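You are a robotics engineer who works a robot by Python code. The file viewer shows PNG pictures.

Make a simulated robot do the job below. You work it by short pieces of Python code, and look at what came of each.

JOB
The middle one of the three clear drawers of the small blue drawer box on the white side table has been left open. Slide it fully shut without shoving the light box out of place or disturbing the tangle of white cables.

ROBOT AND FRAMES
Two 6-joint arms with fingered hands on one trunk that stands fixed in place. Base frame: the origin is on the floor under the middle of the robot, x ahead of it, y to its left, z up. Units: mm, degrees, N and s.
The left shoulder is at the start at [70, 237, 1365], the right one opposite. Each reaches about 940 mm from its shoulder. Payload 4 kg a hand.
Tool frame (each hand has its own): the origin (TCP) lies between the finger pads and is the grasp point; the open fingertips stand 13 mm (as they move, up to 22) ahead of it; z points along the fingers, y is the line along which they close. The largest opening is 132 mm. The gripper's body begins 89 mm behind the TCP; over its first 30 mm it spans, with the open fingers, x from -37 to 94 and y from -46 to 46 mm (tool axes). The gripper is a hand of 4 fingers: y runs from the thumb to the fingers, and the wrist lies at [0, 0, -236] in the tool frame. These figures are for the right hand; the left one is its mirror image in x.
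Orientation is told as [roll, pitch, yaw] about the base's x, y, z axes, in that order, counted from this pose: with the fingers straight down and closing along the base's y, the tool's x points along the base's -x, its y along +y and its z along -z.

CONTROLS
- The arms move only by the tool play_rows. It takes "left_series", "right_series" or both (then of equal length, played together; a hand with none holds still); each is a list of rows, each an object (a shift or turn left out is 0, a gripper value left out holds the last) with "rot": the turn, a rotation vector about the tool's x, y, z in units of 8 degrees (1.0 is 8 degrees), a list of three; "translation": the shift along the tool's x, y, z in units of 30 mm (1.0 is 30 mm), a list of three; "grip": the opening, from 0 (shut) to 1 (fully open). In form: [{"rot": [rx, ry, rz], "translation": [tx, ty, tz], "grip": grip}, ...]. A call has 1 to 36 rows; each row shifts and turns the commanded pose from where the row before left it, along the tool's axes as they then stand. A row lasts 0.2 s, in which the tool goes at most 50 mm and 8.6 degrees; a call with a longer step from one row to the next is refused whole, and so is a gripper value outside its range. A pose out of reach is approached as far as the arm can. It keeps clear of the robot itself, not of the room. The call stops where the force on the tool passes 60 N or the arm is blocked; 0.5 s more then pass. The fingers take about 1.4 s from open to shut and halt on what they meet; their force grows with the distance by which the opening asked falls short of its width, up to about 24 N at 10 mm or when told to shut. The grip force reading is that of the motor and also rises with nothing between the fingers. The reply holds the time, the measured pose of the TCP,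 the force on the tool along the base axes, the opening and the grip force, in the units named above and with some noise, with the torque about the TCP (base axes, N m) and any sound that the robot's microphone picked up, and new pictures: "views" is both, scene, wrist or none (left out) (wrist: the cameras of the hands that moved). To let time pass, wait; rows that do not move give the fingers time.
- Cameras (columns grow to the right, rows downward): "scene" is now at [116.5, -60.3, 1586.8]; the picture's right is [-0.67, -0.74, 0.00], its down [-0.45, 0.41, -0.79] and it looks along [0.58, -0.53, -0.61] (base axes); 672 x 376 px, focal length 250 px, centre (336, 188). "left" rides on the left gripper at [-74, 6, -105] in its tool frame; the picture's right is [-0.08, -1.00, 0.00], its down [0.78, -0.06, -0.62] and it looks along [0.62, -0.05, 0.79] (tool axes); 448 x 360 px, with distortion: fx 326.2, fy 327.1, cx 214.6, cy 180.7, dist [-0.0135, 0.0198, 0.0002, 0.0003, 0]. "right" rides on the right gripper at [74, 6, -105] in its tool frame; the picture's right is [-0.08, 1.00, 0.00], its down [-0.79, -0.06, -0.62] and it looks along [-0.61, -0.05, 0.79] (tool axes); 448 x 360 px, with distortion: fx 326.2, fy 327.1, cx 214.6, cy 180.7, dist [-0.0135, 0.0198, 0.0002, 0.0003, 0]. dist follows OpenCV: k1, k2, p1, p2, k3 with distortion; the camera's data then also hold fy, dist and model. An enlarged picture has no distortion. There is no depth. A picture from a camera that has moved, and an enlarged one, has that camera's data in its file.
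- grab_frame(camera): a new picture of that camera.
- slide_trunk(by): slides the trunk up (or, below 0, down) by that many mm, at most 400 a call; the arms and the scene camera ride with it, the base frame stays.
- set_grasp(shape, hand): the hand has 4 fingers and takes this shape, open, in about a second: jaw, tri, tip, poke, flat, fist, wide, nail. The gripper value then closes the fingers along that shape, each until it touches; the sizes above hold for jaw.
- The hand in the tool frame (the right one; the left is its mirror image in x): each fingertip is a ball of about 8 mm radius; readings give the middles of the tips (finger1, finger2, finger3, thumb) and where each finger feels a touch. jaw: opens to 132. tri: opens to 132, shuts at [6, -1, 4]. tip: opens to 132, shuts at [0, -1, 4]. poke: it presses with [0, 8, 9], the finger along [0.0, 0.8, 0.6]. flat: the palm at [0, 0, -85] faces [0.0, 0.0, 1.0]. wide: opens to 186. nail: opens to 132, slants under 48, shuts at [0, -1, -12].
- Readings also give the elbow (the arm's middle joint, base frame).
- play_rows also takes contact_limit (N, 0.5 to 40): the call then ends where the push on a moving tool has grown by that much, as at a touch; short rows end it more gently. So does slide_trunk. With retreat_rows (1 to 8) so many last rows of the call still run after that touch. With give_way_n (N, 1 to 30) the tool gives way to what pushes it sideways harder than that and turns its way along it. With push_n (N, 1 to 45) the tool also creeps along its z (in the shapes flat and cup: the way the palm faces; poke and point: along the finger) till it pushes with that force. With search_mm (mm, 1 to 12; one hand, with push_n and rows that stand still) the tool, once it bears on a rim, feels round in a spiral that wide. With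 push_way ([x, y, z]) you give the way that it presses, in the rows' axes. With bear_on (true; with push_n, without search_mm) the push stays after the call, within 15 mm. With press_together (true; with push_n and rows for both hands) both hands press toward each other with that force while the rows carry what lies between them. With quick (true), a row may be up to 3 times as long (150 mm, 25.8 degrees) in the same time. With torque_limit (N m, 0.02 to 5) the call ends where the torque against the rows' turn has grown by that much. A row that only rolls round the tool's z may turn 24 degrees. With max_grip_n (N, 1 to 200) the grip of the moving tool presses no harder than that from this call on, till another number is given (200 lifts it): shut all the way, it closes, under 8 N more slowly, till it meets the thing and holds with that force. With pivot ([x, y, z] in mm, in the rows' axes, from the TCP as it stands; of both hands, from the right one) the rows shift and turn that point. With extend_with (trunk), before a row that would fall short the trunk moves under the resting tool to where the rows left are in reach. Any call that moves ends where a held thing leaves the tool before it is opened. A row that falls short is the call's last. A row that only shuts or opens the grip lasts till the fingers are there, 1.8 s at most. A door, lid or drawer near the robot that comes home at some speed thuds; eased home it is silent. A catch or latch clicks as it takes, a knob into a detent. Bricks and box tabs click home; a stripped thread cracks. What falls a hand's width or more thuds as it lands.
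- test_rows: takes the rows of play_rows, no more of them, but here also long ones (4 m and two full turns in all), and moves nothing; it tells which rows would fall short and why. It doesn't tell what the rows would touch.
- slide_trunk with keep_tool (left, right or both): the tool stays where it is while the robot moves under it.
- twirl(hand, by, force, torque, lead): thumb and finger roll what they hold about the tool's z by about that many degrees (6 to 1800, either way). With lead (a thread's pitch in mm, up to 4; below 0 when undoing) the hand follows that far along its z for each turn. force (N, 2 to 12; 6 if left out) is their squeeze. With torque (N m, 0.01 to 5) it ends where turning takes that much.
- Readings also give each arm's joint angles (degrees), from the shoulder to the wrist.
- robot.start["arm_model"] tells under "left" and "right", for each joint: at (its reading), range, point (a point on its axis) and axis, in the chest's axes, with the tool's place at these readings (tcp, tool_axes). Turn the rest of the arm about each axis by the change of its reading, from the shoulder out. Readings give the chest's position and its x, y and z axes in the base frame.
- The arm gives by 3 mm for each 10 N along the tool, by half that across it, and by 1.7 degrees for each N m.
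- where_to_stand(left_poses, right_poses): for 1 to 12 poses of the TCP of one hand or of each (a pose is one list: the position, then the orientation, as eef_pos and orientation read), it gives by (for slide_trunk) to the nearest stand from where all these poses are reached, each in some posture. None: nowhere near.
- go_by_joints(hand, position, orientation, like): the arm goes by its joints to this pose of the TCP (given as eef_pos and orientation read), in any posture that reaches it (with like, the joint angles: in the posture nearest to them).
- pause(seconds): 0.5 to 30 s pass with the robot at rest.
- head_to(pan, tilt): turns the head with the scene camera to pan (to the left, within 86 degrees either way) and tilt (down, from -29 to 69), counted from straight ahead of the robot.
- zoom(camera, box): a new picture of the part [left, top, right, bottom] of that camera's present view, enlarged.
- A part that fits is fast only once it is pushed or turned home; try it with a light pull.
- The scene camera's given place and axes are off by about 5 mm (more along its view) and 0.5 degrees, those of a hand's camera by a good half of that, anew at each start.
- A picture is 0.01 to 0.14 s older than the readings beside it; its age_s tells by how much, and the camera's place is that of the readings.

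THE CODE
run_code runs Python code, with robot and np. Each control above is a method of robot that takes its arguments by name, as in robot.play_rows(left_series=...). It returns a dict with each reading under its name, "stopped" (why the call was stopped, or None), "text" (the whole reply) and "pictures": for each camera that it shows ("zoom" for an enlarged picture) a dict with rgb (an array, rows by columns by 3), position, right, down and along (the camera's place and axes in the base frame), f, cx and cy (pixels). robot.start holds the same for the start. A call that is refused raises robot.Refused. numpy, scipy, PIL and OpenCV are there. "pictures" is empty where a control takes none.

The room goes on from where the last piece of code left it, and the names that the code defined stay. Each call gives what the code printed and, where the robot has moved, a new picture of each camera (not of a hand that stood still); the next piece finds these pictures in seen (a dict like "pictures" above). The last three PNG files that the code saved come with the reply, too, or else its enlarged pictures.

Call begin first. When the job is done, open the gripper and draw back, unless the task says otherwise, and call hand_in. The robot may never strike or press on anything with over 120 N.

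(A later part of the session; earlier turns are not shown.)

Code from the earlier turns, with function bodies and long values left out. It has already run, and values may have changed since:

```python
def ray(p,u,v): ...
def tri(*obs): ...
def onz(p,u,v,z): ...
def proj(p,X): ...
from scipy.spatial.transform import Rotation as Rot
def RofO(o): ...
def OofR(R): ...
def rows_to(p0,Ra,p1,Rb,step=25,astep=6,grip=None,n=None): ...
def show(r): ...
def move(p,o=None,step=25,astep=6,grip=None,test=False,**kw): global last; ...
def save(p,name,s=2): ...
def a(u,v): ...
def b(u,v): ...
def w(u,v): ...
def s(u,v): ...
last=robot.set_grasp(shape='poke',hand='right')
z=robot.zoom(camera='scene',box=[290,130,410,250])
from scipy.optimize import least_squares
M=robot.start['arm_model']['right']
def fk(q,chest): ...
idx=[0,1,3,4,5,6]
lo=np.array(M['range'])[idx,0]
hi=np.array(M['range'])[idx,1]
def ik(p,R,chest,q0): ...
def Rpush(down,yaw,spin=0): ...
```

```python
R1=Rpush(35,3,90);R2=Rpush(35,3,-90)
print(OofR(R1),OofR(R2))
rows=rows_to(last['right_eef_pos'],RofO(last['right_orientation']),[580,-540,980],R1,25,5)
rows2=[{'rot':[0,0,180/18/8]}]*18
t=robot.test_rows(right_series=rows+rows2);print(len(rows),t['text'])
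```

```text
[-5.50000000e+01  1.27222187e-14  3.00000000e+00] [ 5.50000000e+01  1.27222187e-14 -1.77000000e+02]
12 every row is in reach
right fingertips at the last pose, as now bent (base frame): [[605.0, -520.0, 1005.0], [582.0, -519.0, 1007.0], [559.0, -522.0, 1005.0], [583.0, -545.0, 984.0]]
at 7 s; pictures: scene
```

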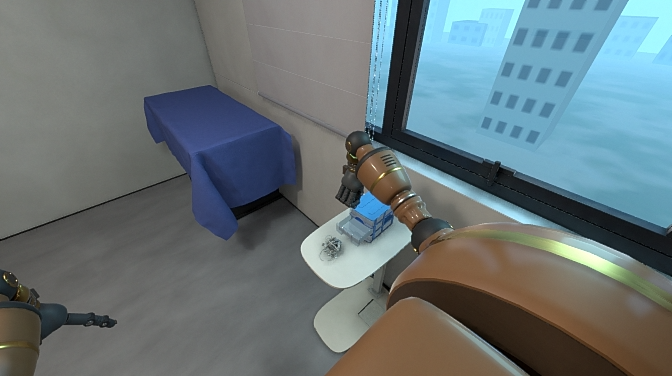

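```python
last=robot.play_rows(right_series=rows+rows2);show(last)
last=robot.slide_trunk(by=-100,keep_tool='right');show(last);print(last['text'])
```

```text
t 14.7 stop None pos [584.0, -540.6, 981.2] ori [55.0, 0.1, -177.0] F [-0.3, 0.5, -0.3] T [-0.03, 0.0, 0.0] w 0.0 J [23.2, 14.5, 0.0, 81.6, -41.1, -94.5, 74.8] el [235.7, -325.1, 1058.1]
t 16.8 stop None pos [583.6, -540.6, 981.4] ori [55.0, 0.1, -177.0] F [-0.2, 0.3, -0.3] T [0.05, -0.01, 0.01] w 0.0 J [28.1, 16.7, 0.0, 91.1, -40.7, -104.2, 64.2] el [258.8, -337.9, 976.6]
t: 16.8
left_eef_pos: [699.5, 236.1, 835.0]
left_orientation: [-0.1, 0.0, 0.1]
left_force: [0.1, 0.2, 0.3]
left_ft_torque: [-0.01, 0.0, 0.02]
left_gripper_width: 131.7
left_gripper_force: 0.0
left_shape: jaw
left_fingertips: [[-23.0, 73.7, 5.5], [0.4, 73.7, 4.5], [23.0, 74.4, 5.1], [0.8, -75.8, 3.8]]
left_joint angles: [47.9, 0.0, 0.0, 51.1, 0.0, -99.1, 90.0]
left_elbow: [357.7, 236.4, 1048.4]
right_eef_pos: [583.6, -540.6, 981.4]
right_orientation: [55.0, 0.1, -177.0]
right_force: [-0.2, 0.3, -0.3]
right_ft_torque: [0.05, -0.01, 0.01]
right_gripper_width: 0.0
right_gripper_force: 0.0
right_shape: poke
right_fingertips: [[22.8, 10.8, -32.7], [0.2, 11.3, -33.5], [-23.2, 11.0, -33.6], [-0.4, -0.3, 3.1]]
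right_joint angles: [28.1, 16.7, 0.0, 91.1, -40.7, -104.2, 64.2]
right_elbow: [258.8, -337.9, 976.6]
trunk travel left (down, up): [-747.0, 193.0]
chest position: [0.4, -0.3, 1265.6]
chest axes: [[1.0, 0.0001, -0.0003], [-0.0001, 1.0, 0.0001], [0.0003, -0.0001, 1.0]]
head pan, tilt: [-42.3, 37.8]
at 17 s; pictures: scene, right, left
```

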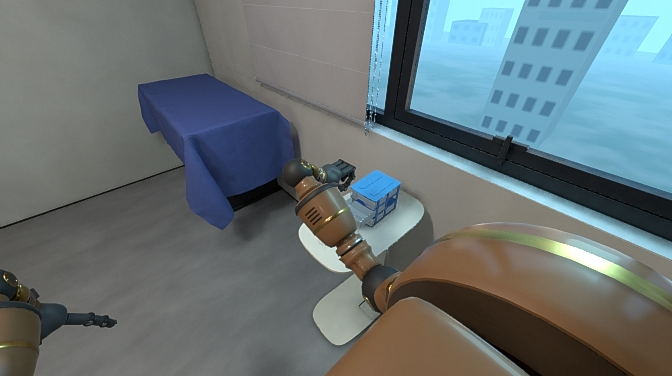

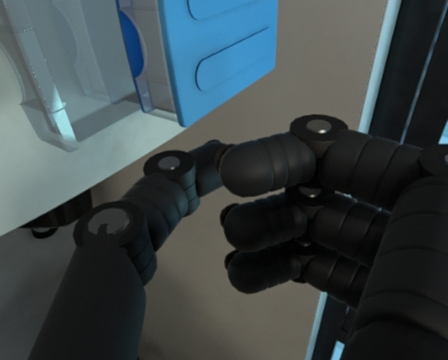

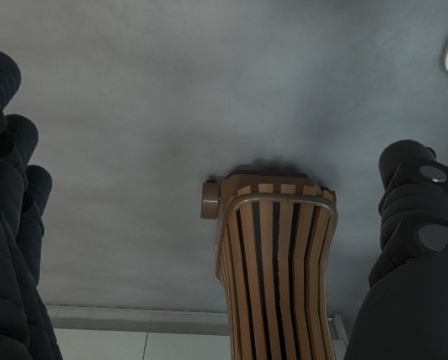

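```python
O=[55,0,-177]
def tip(r=None):
    r=r or last
    return np.round(np.array(r['right_eef_pos'])+RofO(r['right_orientation'])@np.array(r['right_fingertips'][3]),1)
move([593,-525,900],O,step=15)
C=robot.grab_frame(camera='right')['pictures']['right'];save(C,'a.png',3)
move([593,-528,855],O,step=10)
print(tip(),last['right_fingertips'])
D=robot.grab_frame(camera='right')['pictures']['right'];save(D,'b.png',3)
z=robot.zoom(camera='scene',box=[320,160,410,250]);S2=z['pictures']['zoom'];save(S2,'c.png',2)
```

```text
t 18.3 stop None pos [595.4, -523.1, 899.7] ori [55.0, 0.1, -177.0] F [0.2, -0.3, -0.4] T [-0.03, 0.02, 0.02] w 0.0 J [25.6, 12.2, 0.0, 81.6, -43.7, -96.1, 73.0] el [249.4, -312.9, 964.8]
t 19.7 stop None pos [590.8, -529.9, 854.5] ori [55.0, 0.0, -177.1] F [0.0, 0.4, 0.2] T [0.02, 0.0, 0.01] w 0.0 J [23.8, 12.3, 0.0, 76.5, -43.2, -91.4, 77.9] el [239.1, -311.9, 956.9]
[ 590.5 -532.3  852.5] [[22.8, 10.8, -32.7], [0.2, 11.3, -33.5], [-23.2, 11.0, -33.6], [-0.4, -0.3, 3.1]]
at 20 s; pictures: scene, right, a.png, b.png, c.png
```

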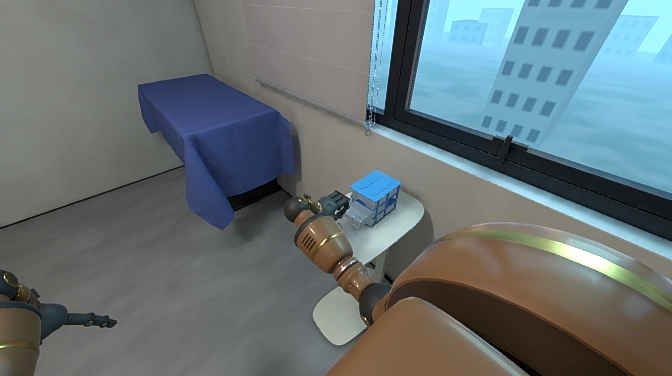

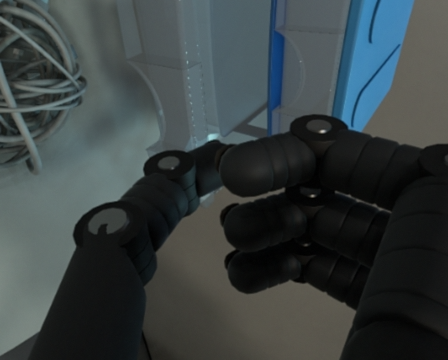

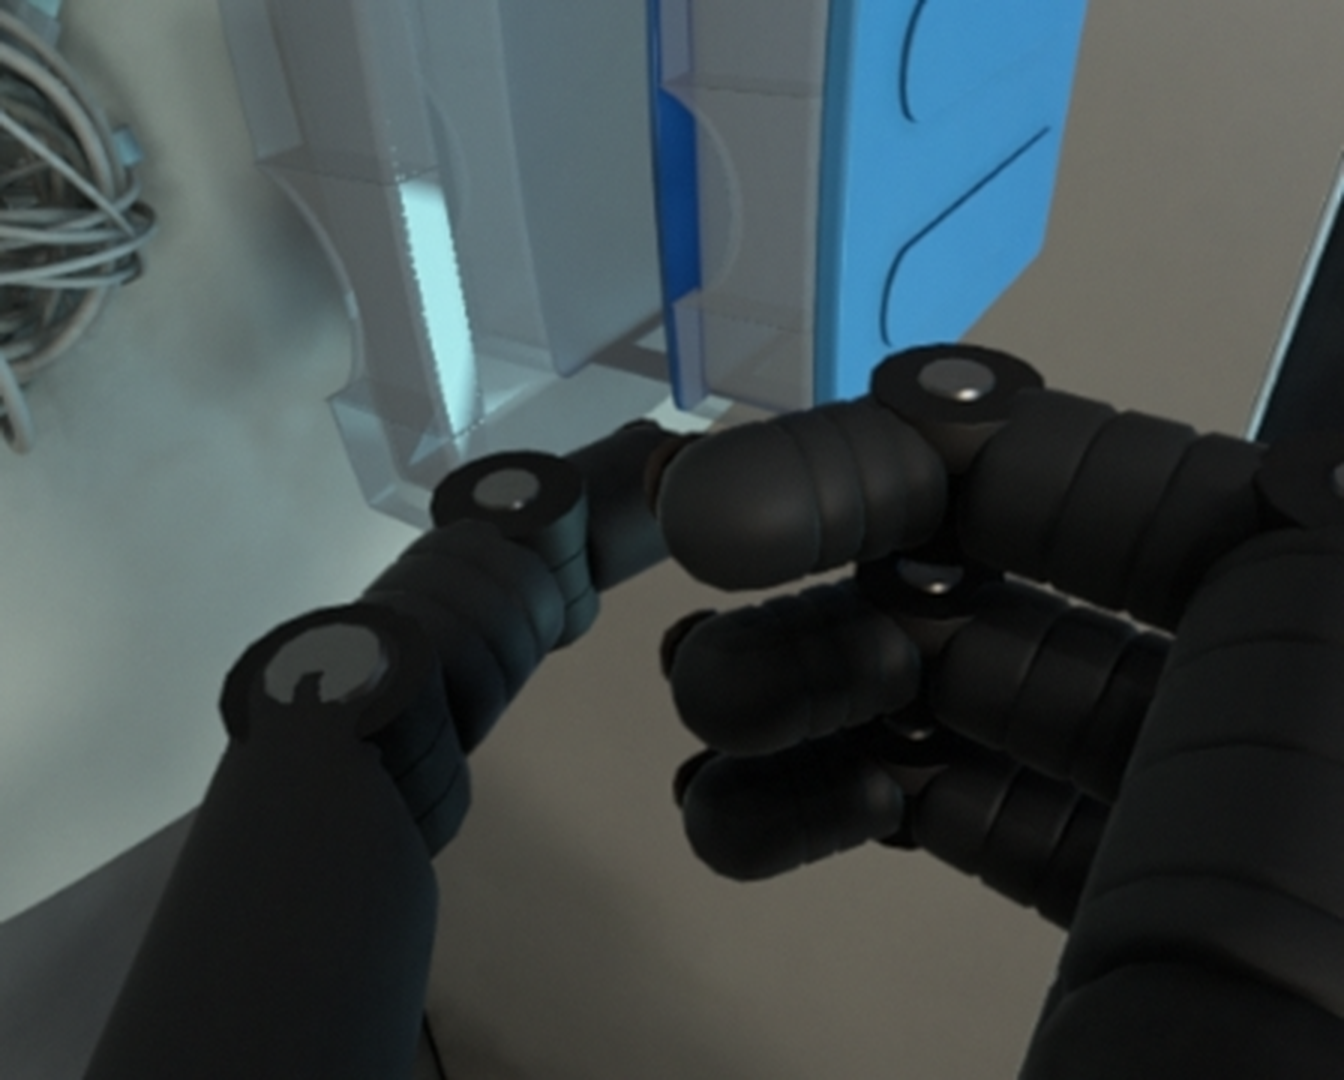

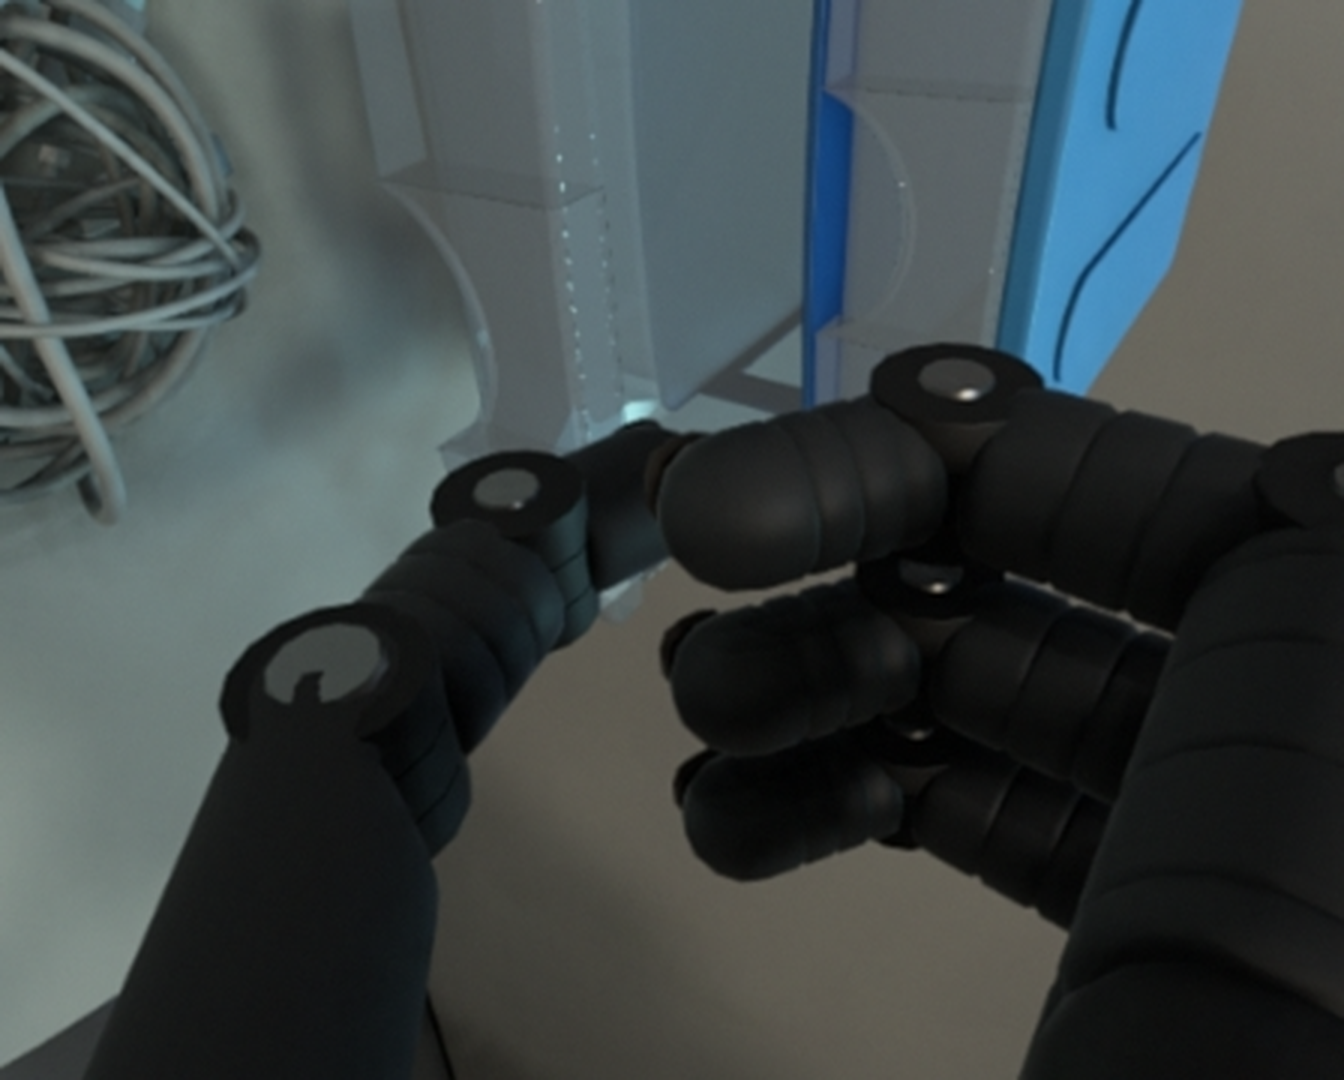

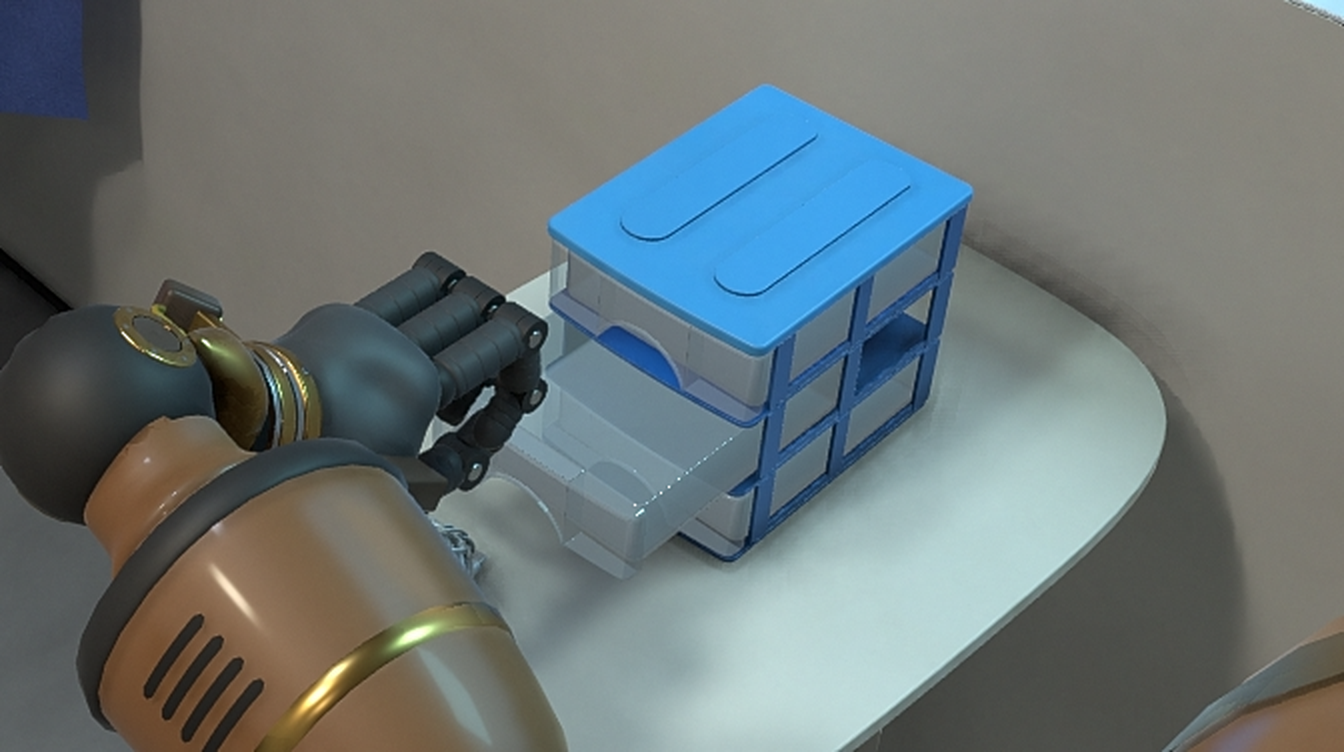

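```python
def px(P,s=3):return lambda u,v:(P,(u+.5)/s-.5,(v+.5)/s-.5)
c=px(C);d=px(D);s2=px(S2,2)
print('mid notch far foot',tri(c(258,163),d(382,181)),tri(c(258,163),d(382,181),s(472,535)))
print('mid notch near foot',tri(c(330,400),d(440,449)),tri(c(330,400),d(440,449),s(574,614),s2(563,543)))
print('mid far rib top front',tri(c(402,182),d(560,208)),tri(c(402,182),d(560,208),b(650,312)))
print('mid far rib top back',tri(c(437,171),d(603,190)))
print('top notch far foot',tri(c(660,87),d(824,90)),tri(c(660,87),d(824,90),s(616,353),s2(594,337)))
print('top notch near foot',tri(c(672,303),d(815,335)),tri(c(672,303),d(815,335),s(716,422),s2(683,390)))
print('cable',tri(c(155,222),d(259,255)))
for nm,P,pt in [('arch D',D,(492,375)),('arch C',C,(357,340))]:
    o,dd=ray(*px(P)(*pt));t=(-556-o[1])/dd[1];print(nm,(o+t*dd).round(1))
print([onz(*s2(*p),874) for p in [(549,226),(765,84),(973,192),(762,352)]])
```

```text
mid notch far foot (array([ 616.3, -553.6,  787.2]), [0.4, 0.4]) (array([ 619. , -547.7,  796.3]), [0.6, 1.2, 1.3])
mid notch near foot (array([ 559.7, -560.5,  780.6]), [0.3, 0.3]) (array([ 567.3, -552.2,  792.9]), [0.9, 1.5, 0.6, 0.9])
mid far rib top front (array([ 614. , -562.1,  818.3]), [0.1, 0.1]) (array([ 615.5, -559. ,  821.7]), [0.5, 0.5, 0.7])
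mid far rib top back (array([ 616. , -566.3,  823.7]), [0.5, 0.5])
top notch far foot (array([ 618.5, -633.9,  827.9]), [0.5, 0.5]) (array([ 621.9, -627.1,  835.5]), [3.1, 4.0, 4.1, 3.0])
top notch near foot (array([ 566.4, -635.3,  828.4]), [0.3, 0.3]) (array([ 570.5, -630.9,  834.1]), [2.8, 3.4, 3.5, 2.8])
cable (array([ 607. , -537. ,  772.4]), [0.0, 0.0])
arch D [ 584.4 -556.   804. ]
arch C [ 581. -556.  802.]
[array([ 667.2, -639.3,  874. ]), array([ 677.5, -810.4,  874. ]), array([ 546.2, -812.9,  874. ]), array([ 537.7, -644.5,  874. ])]
at 20 s; pictures: none, as the robot has not moved
```

```python
def tipto(T,step=5,still=2,**kw):
    global last
    Ra=RofO(last['right_orientation']);Rb=RofO(O)
    p=np.array(T,float)-Rb@np.array(last['right_fingertips'][3])
    rows=rows_to(last['right_eef_pos'],Ra,p,Rb,step,4)+[{}]*still
    last=robot.play_rows(right_series=rows,**kw);show(last);print(' tip',tip(),last['right_fingertips'][3])
    for l in last['text'].split('\n'):
        if any(k in l for k in('touch','sound','click','thud','mean','heard')):print('  ',l)
tipto([594,-538,830],still=3)
tipto([594,-538,813],step=4,still=3,contact_limit=3)
E=robot.grab_frame(camera='right')['pictures']['right'];save(E,'a.png',3)
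z=robot.zoom(camera='scene',box=[320,160,410,250]);S3=z['pictures']['zoom'];save(S3,'c.png',2)
print(last['text'])
```

```text
t 21.4 stop None pos [594.0, -533.8, 833.3] ori [55.0, 0.0, -177.1] F [0.1, -0.4, 0.1] T [0.01, 0.0, 0.03] w 0.0 J [24.3, 12.1, 0.0, 72.0, -43.4, -88.5, 80.6] el [240.6, -312.1, 958.5]
 tip [ 593.7 -536.2  831.3] [-0.4, -0.3, 3.1]
   left_mean force: [0.02, -0.01, 0.09]
   right_mean force: [0.02, 0.25, -0.4]
t 23.2 stop None pos [595.4, -535.0, 813.9] ori [55.0, 0.0, -177.1] F [-0.2, -0.3, -0.3] T [-0.02, 0.02, -0.02] w 0.0 J [24.4, 11.9, 0.0, 68.7, -43.7, -86.2, 82.9] el [244.6, -310.2, 963.5]
 tip [ 595.1 -537.4  811.9] [-0.4, -0.3, 3.1]
   left_mean force: [-0.02, 0.01, -0.06]
   right_mean force: [0.06, -0.07, 0.4]
t: 23.2
left_eef_pos: [699.1, 236.0, 833.3]
left_orientation: [-0.1, 0.0, 0.1]
left_force: [0.2, -0.9, 0.0]
left_mean force: [-0.02, 0.01, -0.06]
left_ft_torque: [0.03, 0.0, -0.03]
left_gripper_width: 131.7
left_gripper_force: 0.0
left_shape: jaw
left_fingertips: [[-23.0, 73.7, 5.5], [0.4, 73.7, 4.5], [23.0, 74.4, 5.1], [0.8, -75.8, 3.8]]
left_joint angles: [47.9, 0.0, 0.0, 51.1, 0.0, -99.0, 90.0]
left_elbow: [357.7, 236.4, 1048.4]
right_eef_pos: [595.4, -535.0, 813.9]
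right_orientation: [55.0, 0.0, -177.1]
right_force: [-0.2, -0.3, -0.3]
right_mean force: [0.06, -0.07, 0.4]
right_ft_torque: [-0.02, 0.02, -0.02]
right_gripper_width: 0.0
right_gripper_force: 0.0
right_shape: poke
right_fingertips: [[22.8, 10.8, -32.7], [0.2, 11.3, -33.5], [-23.2, 11.0, -33.6], [-0.4, -0.3, 3.1]]
right_joint angles: [24.4, 11.9, 0.0, 68.7, -43.7, -86.2, 82.9]
right_elbow: [244.6, -310.2, 963.5]
right joints allow a turn about the tool's z of: [90.0, -250.0]
trunk travel left (down, up): [-747.0, 193.0]
chest position: [0.4, -0.3, 1265.6]
chest axes: [[1.0, 0.0001, -0.0003], [-0.0001, 1.0, 0.0001], [0.0003, -0.0001, 1.0]]
head pan, tilt: [-42.3, 37.8]
at 23 s; pictures: scene, right, a.png, c.png
```

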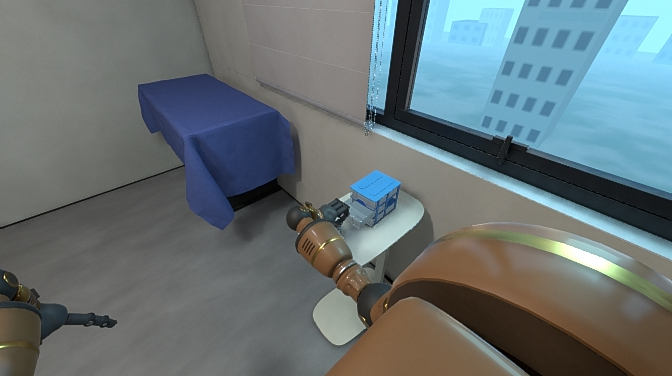

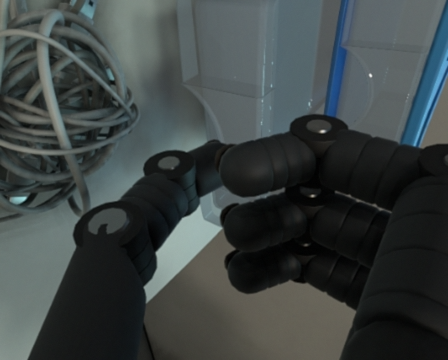

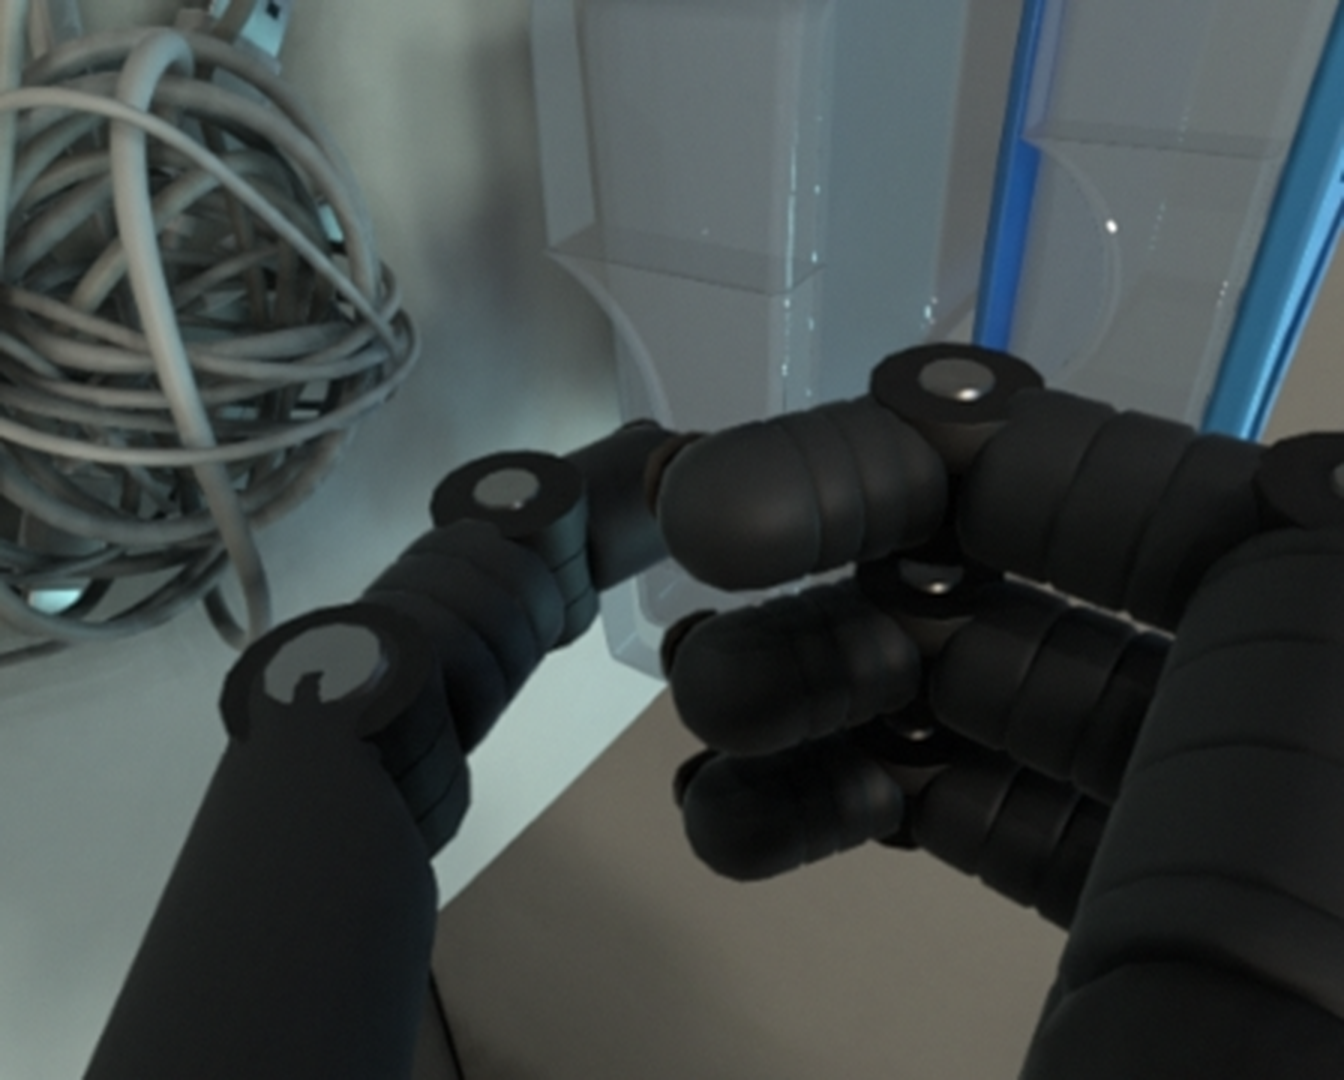

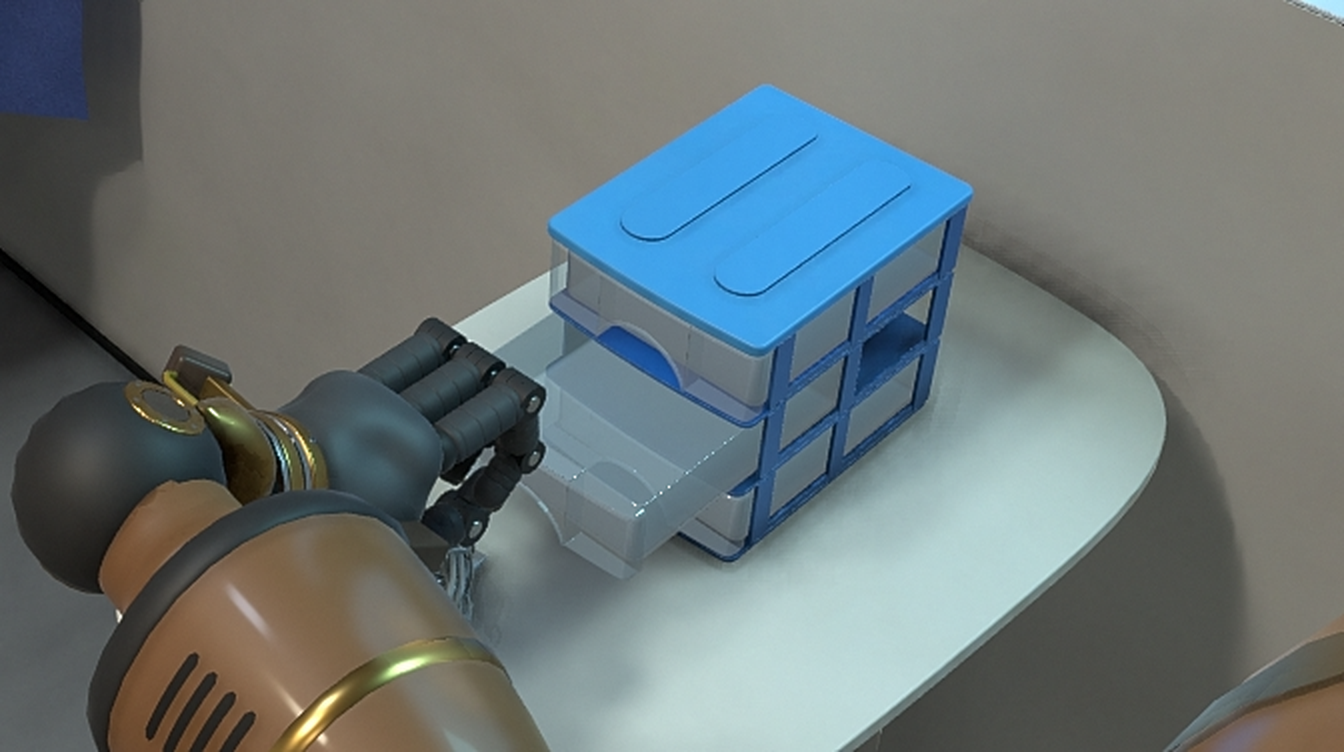

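```python
e=px(E)
print('mid far foot',tri(c(258,163),d(382,181),e(547,251)))
print('mid rib top',tri(c(402,182),d(560,208),e(785,293)))
print('top far foot',tri(c(660,87),d(824,90),e(1026,137)))
print('top rib top',tri(c(820,97),d(1033,101),e(1275,157)))
print('cable',tri(c(155,222),d(259,255),e(419,345)))
u=np.array([np.sin(np.radians(3)),-np.cos(np.radians(3)),0])
def push(dist,step=2,still=3,dz=0,**kw):
    global last
    R=RofO(last['right_orientation']);n=max(1,int(np.ceil(abs(dist)/step)))
    rows=[{'translation':(R.T@(u*dist+[0,0,dz])/n/30).tolist()}]*n+[{}]*still
    last=robot.play_rows(right_series=rows,**kw)
    print('t',last['t'],'stop',last['stopped'],'tip',tip(),last['right_fingertips'][3],'F',last['right_force'],'mean',last.get('right_mean force'))
    for l in last['text'].split('\n'):
        if any(k in l for k in('touch','sound','click','thud','heard')):print('  ',l)
def look():
    global E,S3
    E=robot.grab_frame(camera='right')['pictures']['right'];save(E,'a.png',3)
    S3=robot.zoom(camera='scene',box=[320,160,410,250])['pictures']['zoom'];save(S3,'c.png',2)
push(10,dz=1,contact_limit=2.5)
push(8,contact_limit=2.5)
push(8,contact_limit=2.5)
look()
```

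```text
mid far foot (array([ 614.3, -558.8,  780.1]), [0.6, 0.7, 0.3])
mid rib top (array([ 614.4, -561.2,  819.2]), [0.2, 0.2, 0.1])
top far foot (array([ 618.2, -636. ,  826.6]), [0.7, 0.4, 0.4])
top rib top (array([ 618.1, -640.6,  865.5]), [0.9, 1.3, 0.6])
cable (array([ 607.4, -535.9,  774.1]), [0.3, 0.2, 0.4])
t 25.0 stop None tip [ 593.8 -548.9  812.7] [-0.4, -0.3, 3.1] F [-0.2, 0.7, -0.3] mean [-0.1, 0.17, 0.45]
t 26.6 stop None tip [ 592.6 -557.   813.9] [-0.4, -0.3, 3.1] F [-0.4, -0.4, 0.0] mean [-0.12, 0.22, -0.43]
t 28.2 stop None tip [ 594.9 -563.4  812.8] [-0.4, -0.3, 3.1] F [-0.2, 0.4, 0.4] mean [0.13, -0.06, 0.16]
at 28 s; pictures: scene, right, a.png, c.png
```

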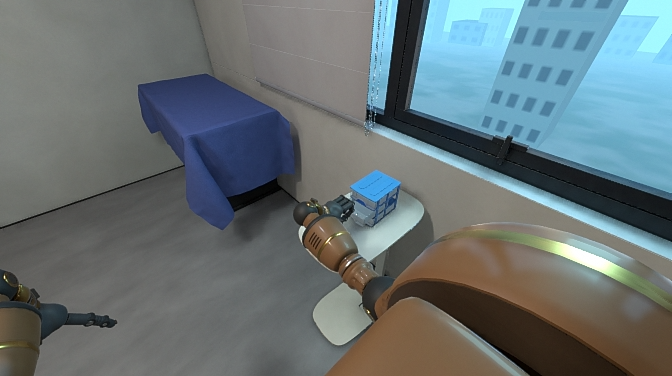

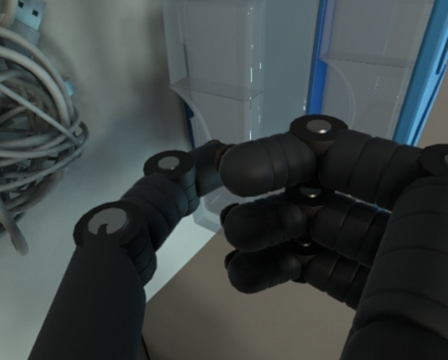

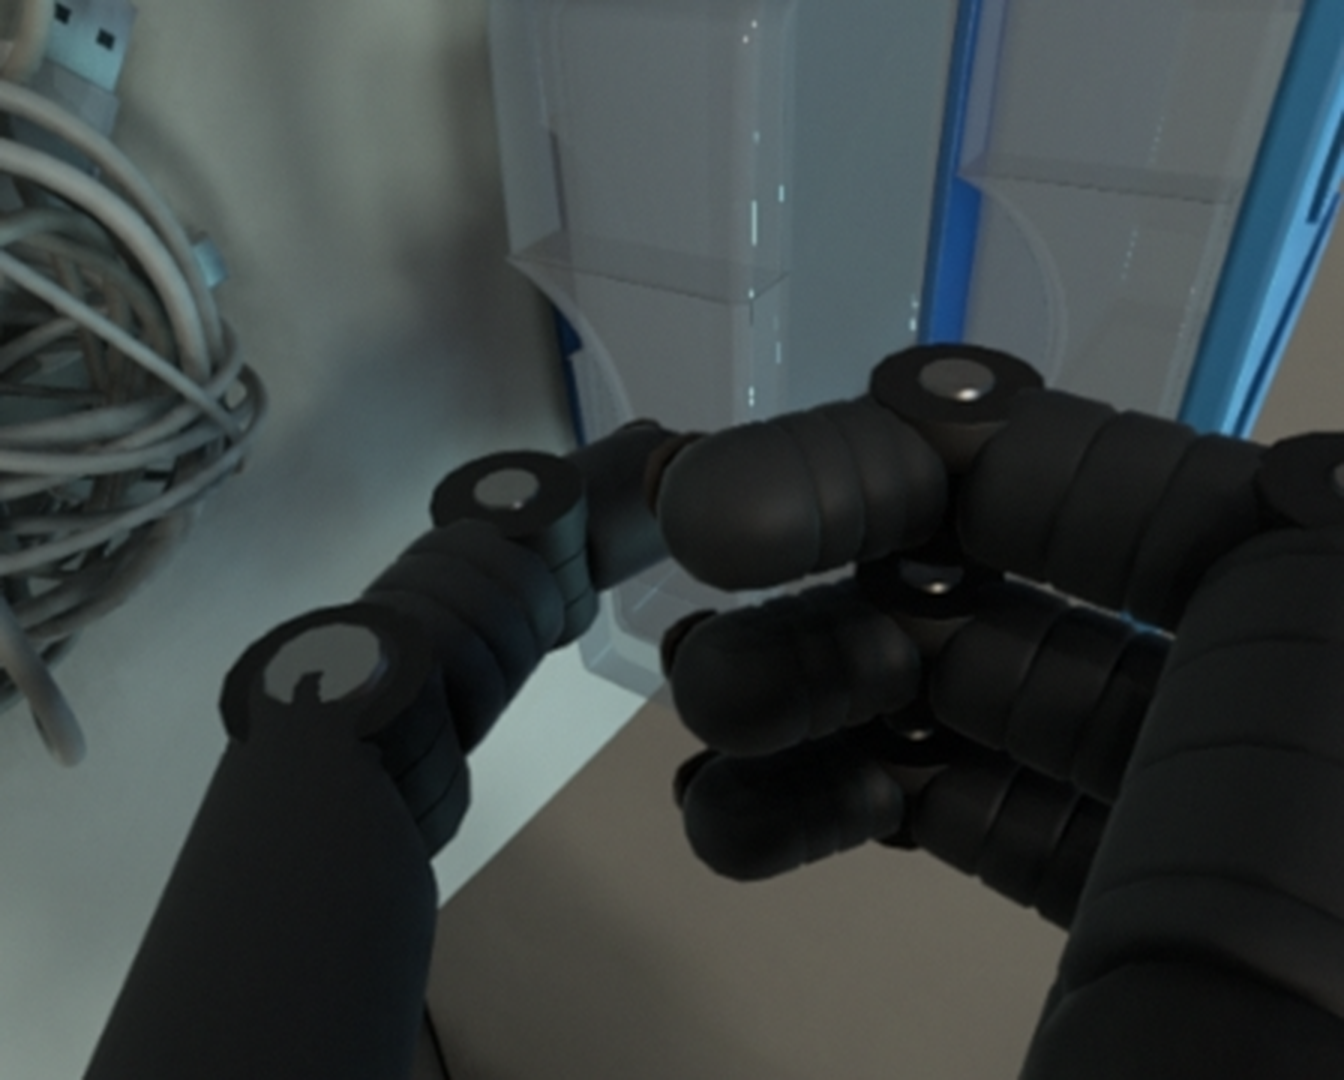

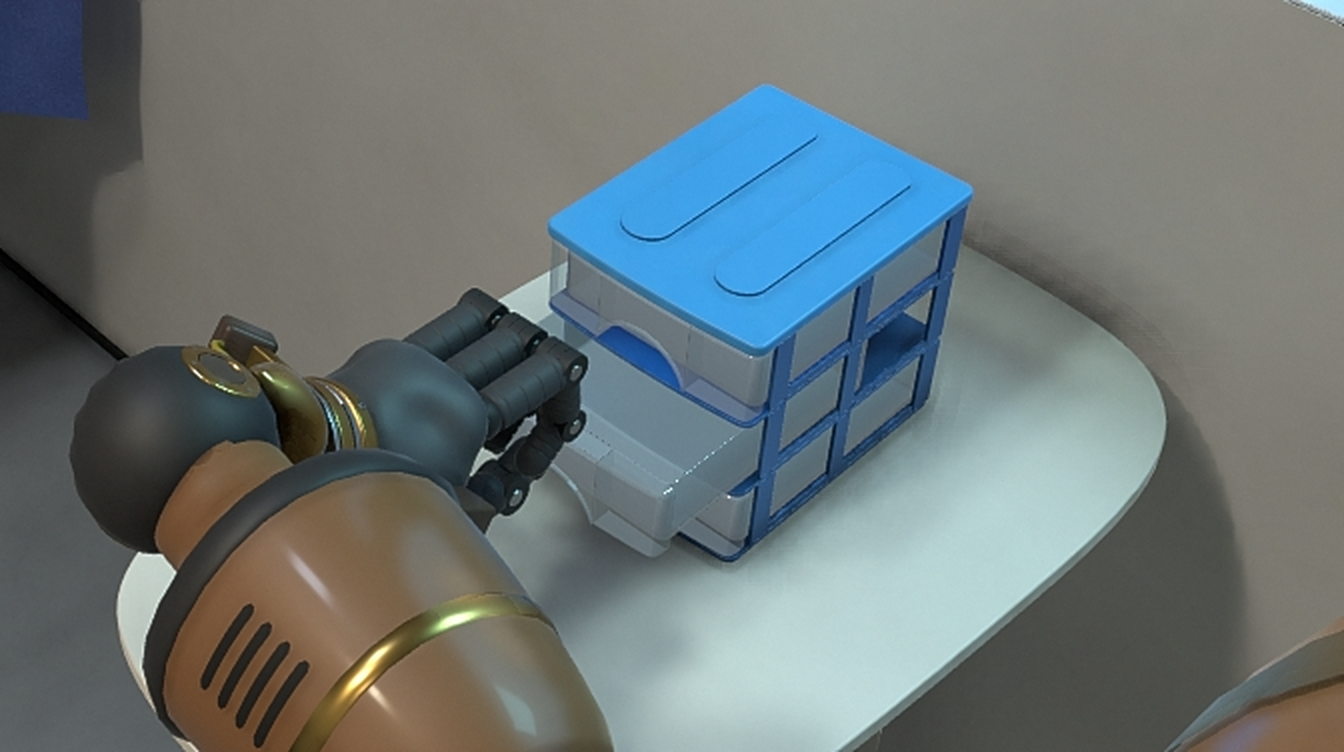

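```python
e=px(E)
print('mid foot',onz(*e(509,259),780.1),'rib top',onz(*e(748,302),819.2),'top foot',onz(*e(960,177),826.6),'top rib',onz(*e(1228,203),865.5))
push(20,contact_limit=2.5)
push(20,contact_limit=2.5)
look()
```

```text
mid foot [ 614.9 -577.8  780.1] rib top [ 614.6 -580.9  819.2] top foot [ 617.6 -636.4  826.6] top rib [ 618.2 -638.1  865.5]
t 31.0 stop None tip [ 595.5 -583.7  811.3] [-0.4, -0.3, 3.1] F [0.1, -0.2, -0.2] mean [-0.18, -0.03, 0.2]
t 33.8 stop None tip [ 597.1 -602.6  813.5] [-0.4, -0.3, 3.1] F [0.1, -0.5, 0.4] mean [-0.06, 0.1, -0.36]
at 34 s; pictures: scene, right, a.png, c.png
```

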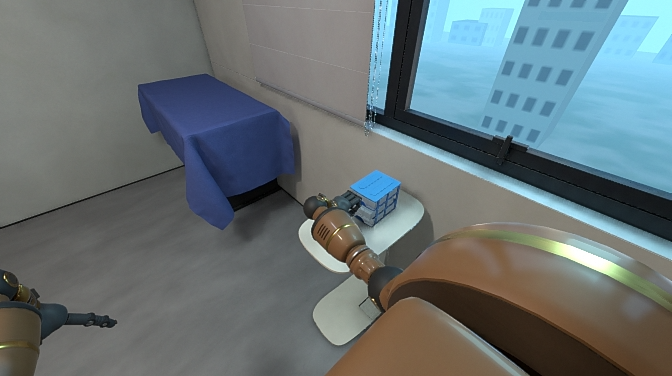

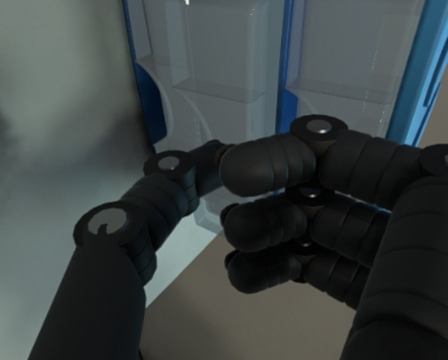

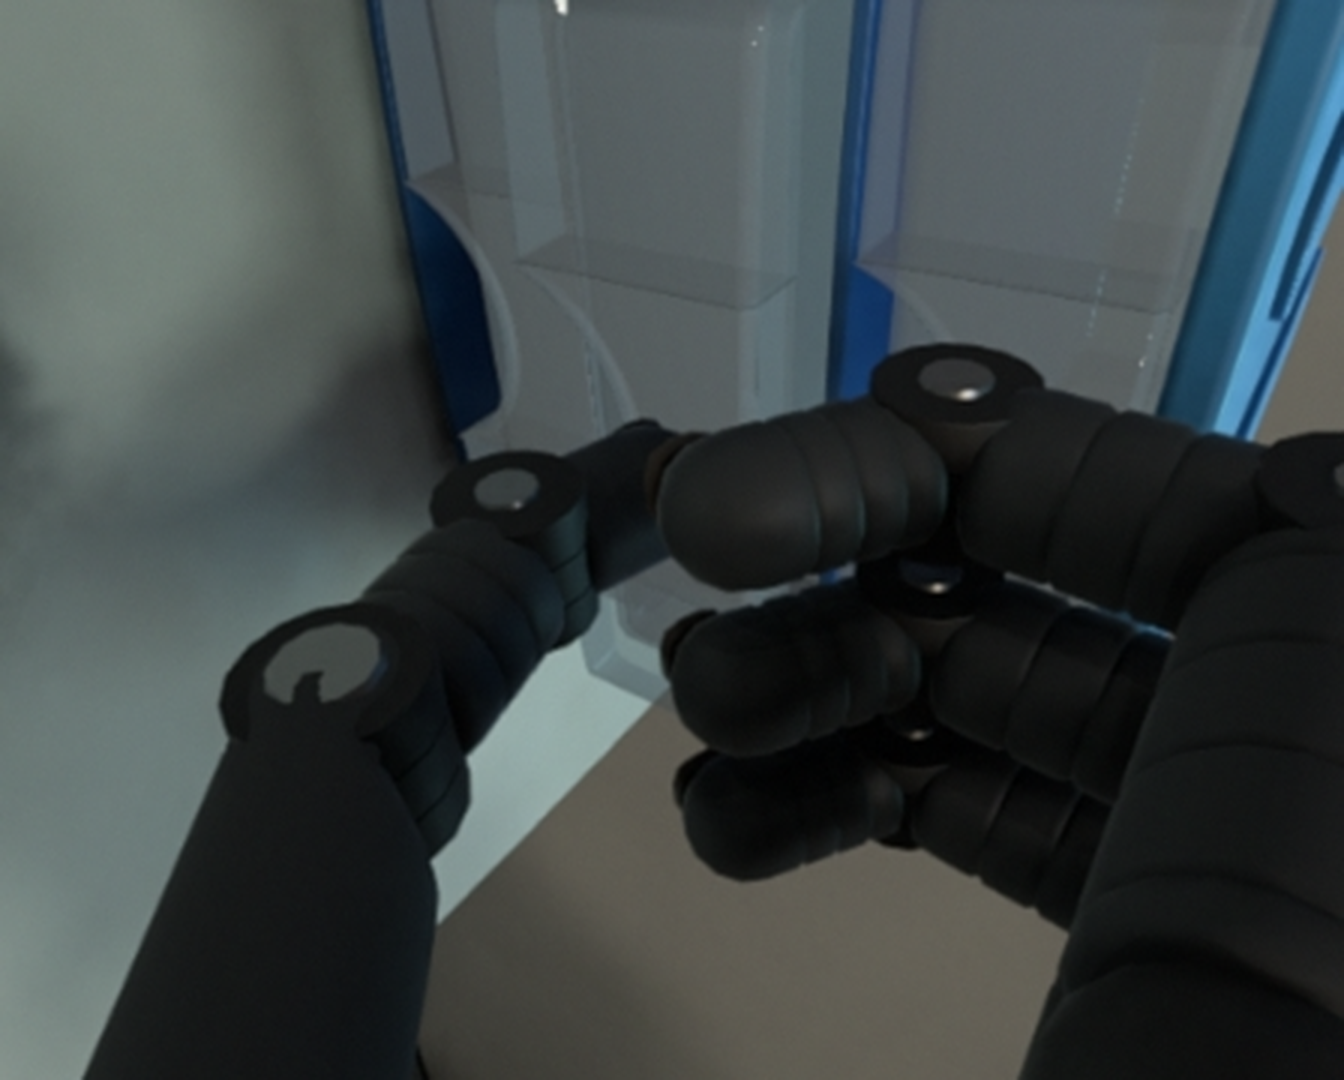

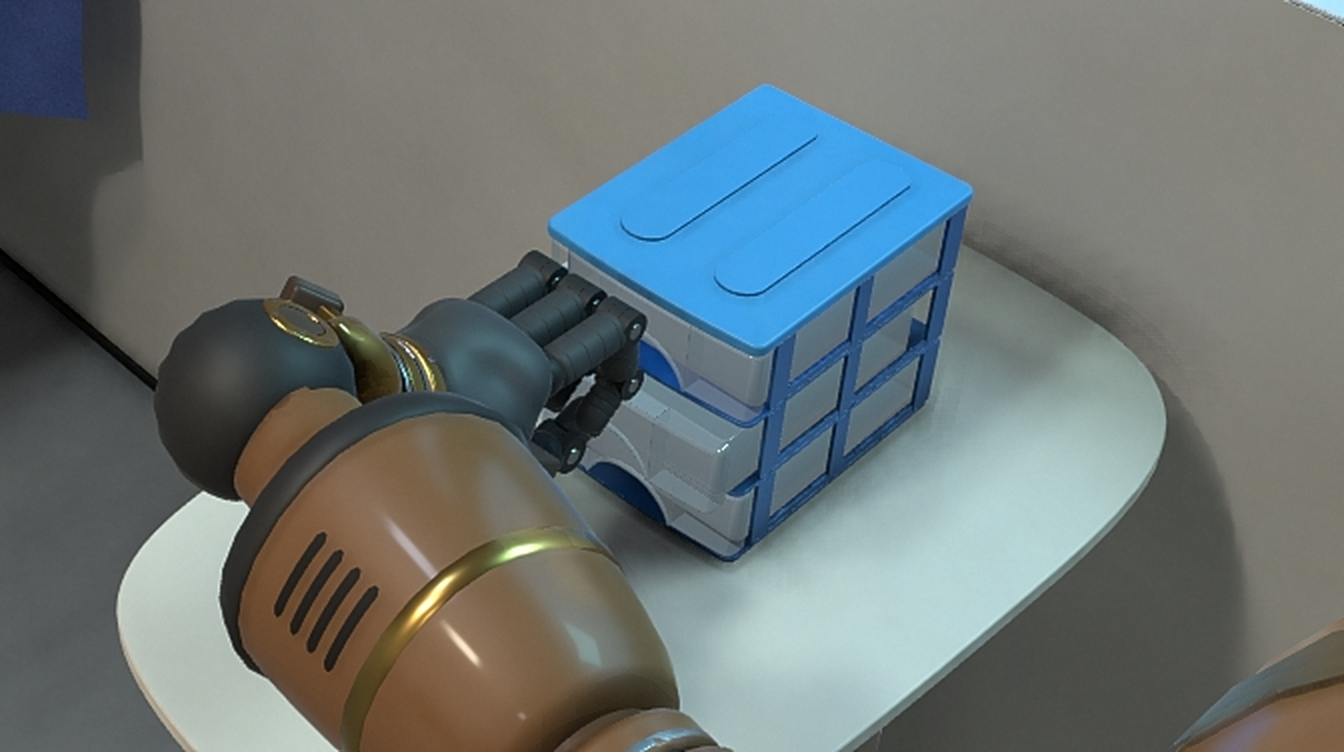

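```python
e=px(E)
print('bot foot',onz(*e(406,183),736),'mid foot',onz(*e(519,262),781),'rib top',onz(*e(752,307),819.2),'top foot',onz(*e(856,263),826.6),'top rib',onz(*e(1165,314),865.5))
push(14,step=1.5,contact_limit=2)
look()
```

```text
bot foot [ 618.3 -637.1  736. ] mid foot [ 617.5 -617.1  781. ] rib top [ 617.1 -619.5  819.2] top foot [ 619.4 -634.6  826.6] top rib [ 620.4 -633.4  865.5]
t 36.6 stop None tip [ 597.3 -616.1  812.2] [-0.4, -0.3, 3.1] F [-0.4, 0.0, 0.1] mean [0.35, 0.15, -0.08]
at 37 s; pictures: scene, right, a.png, c.png
```

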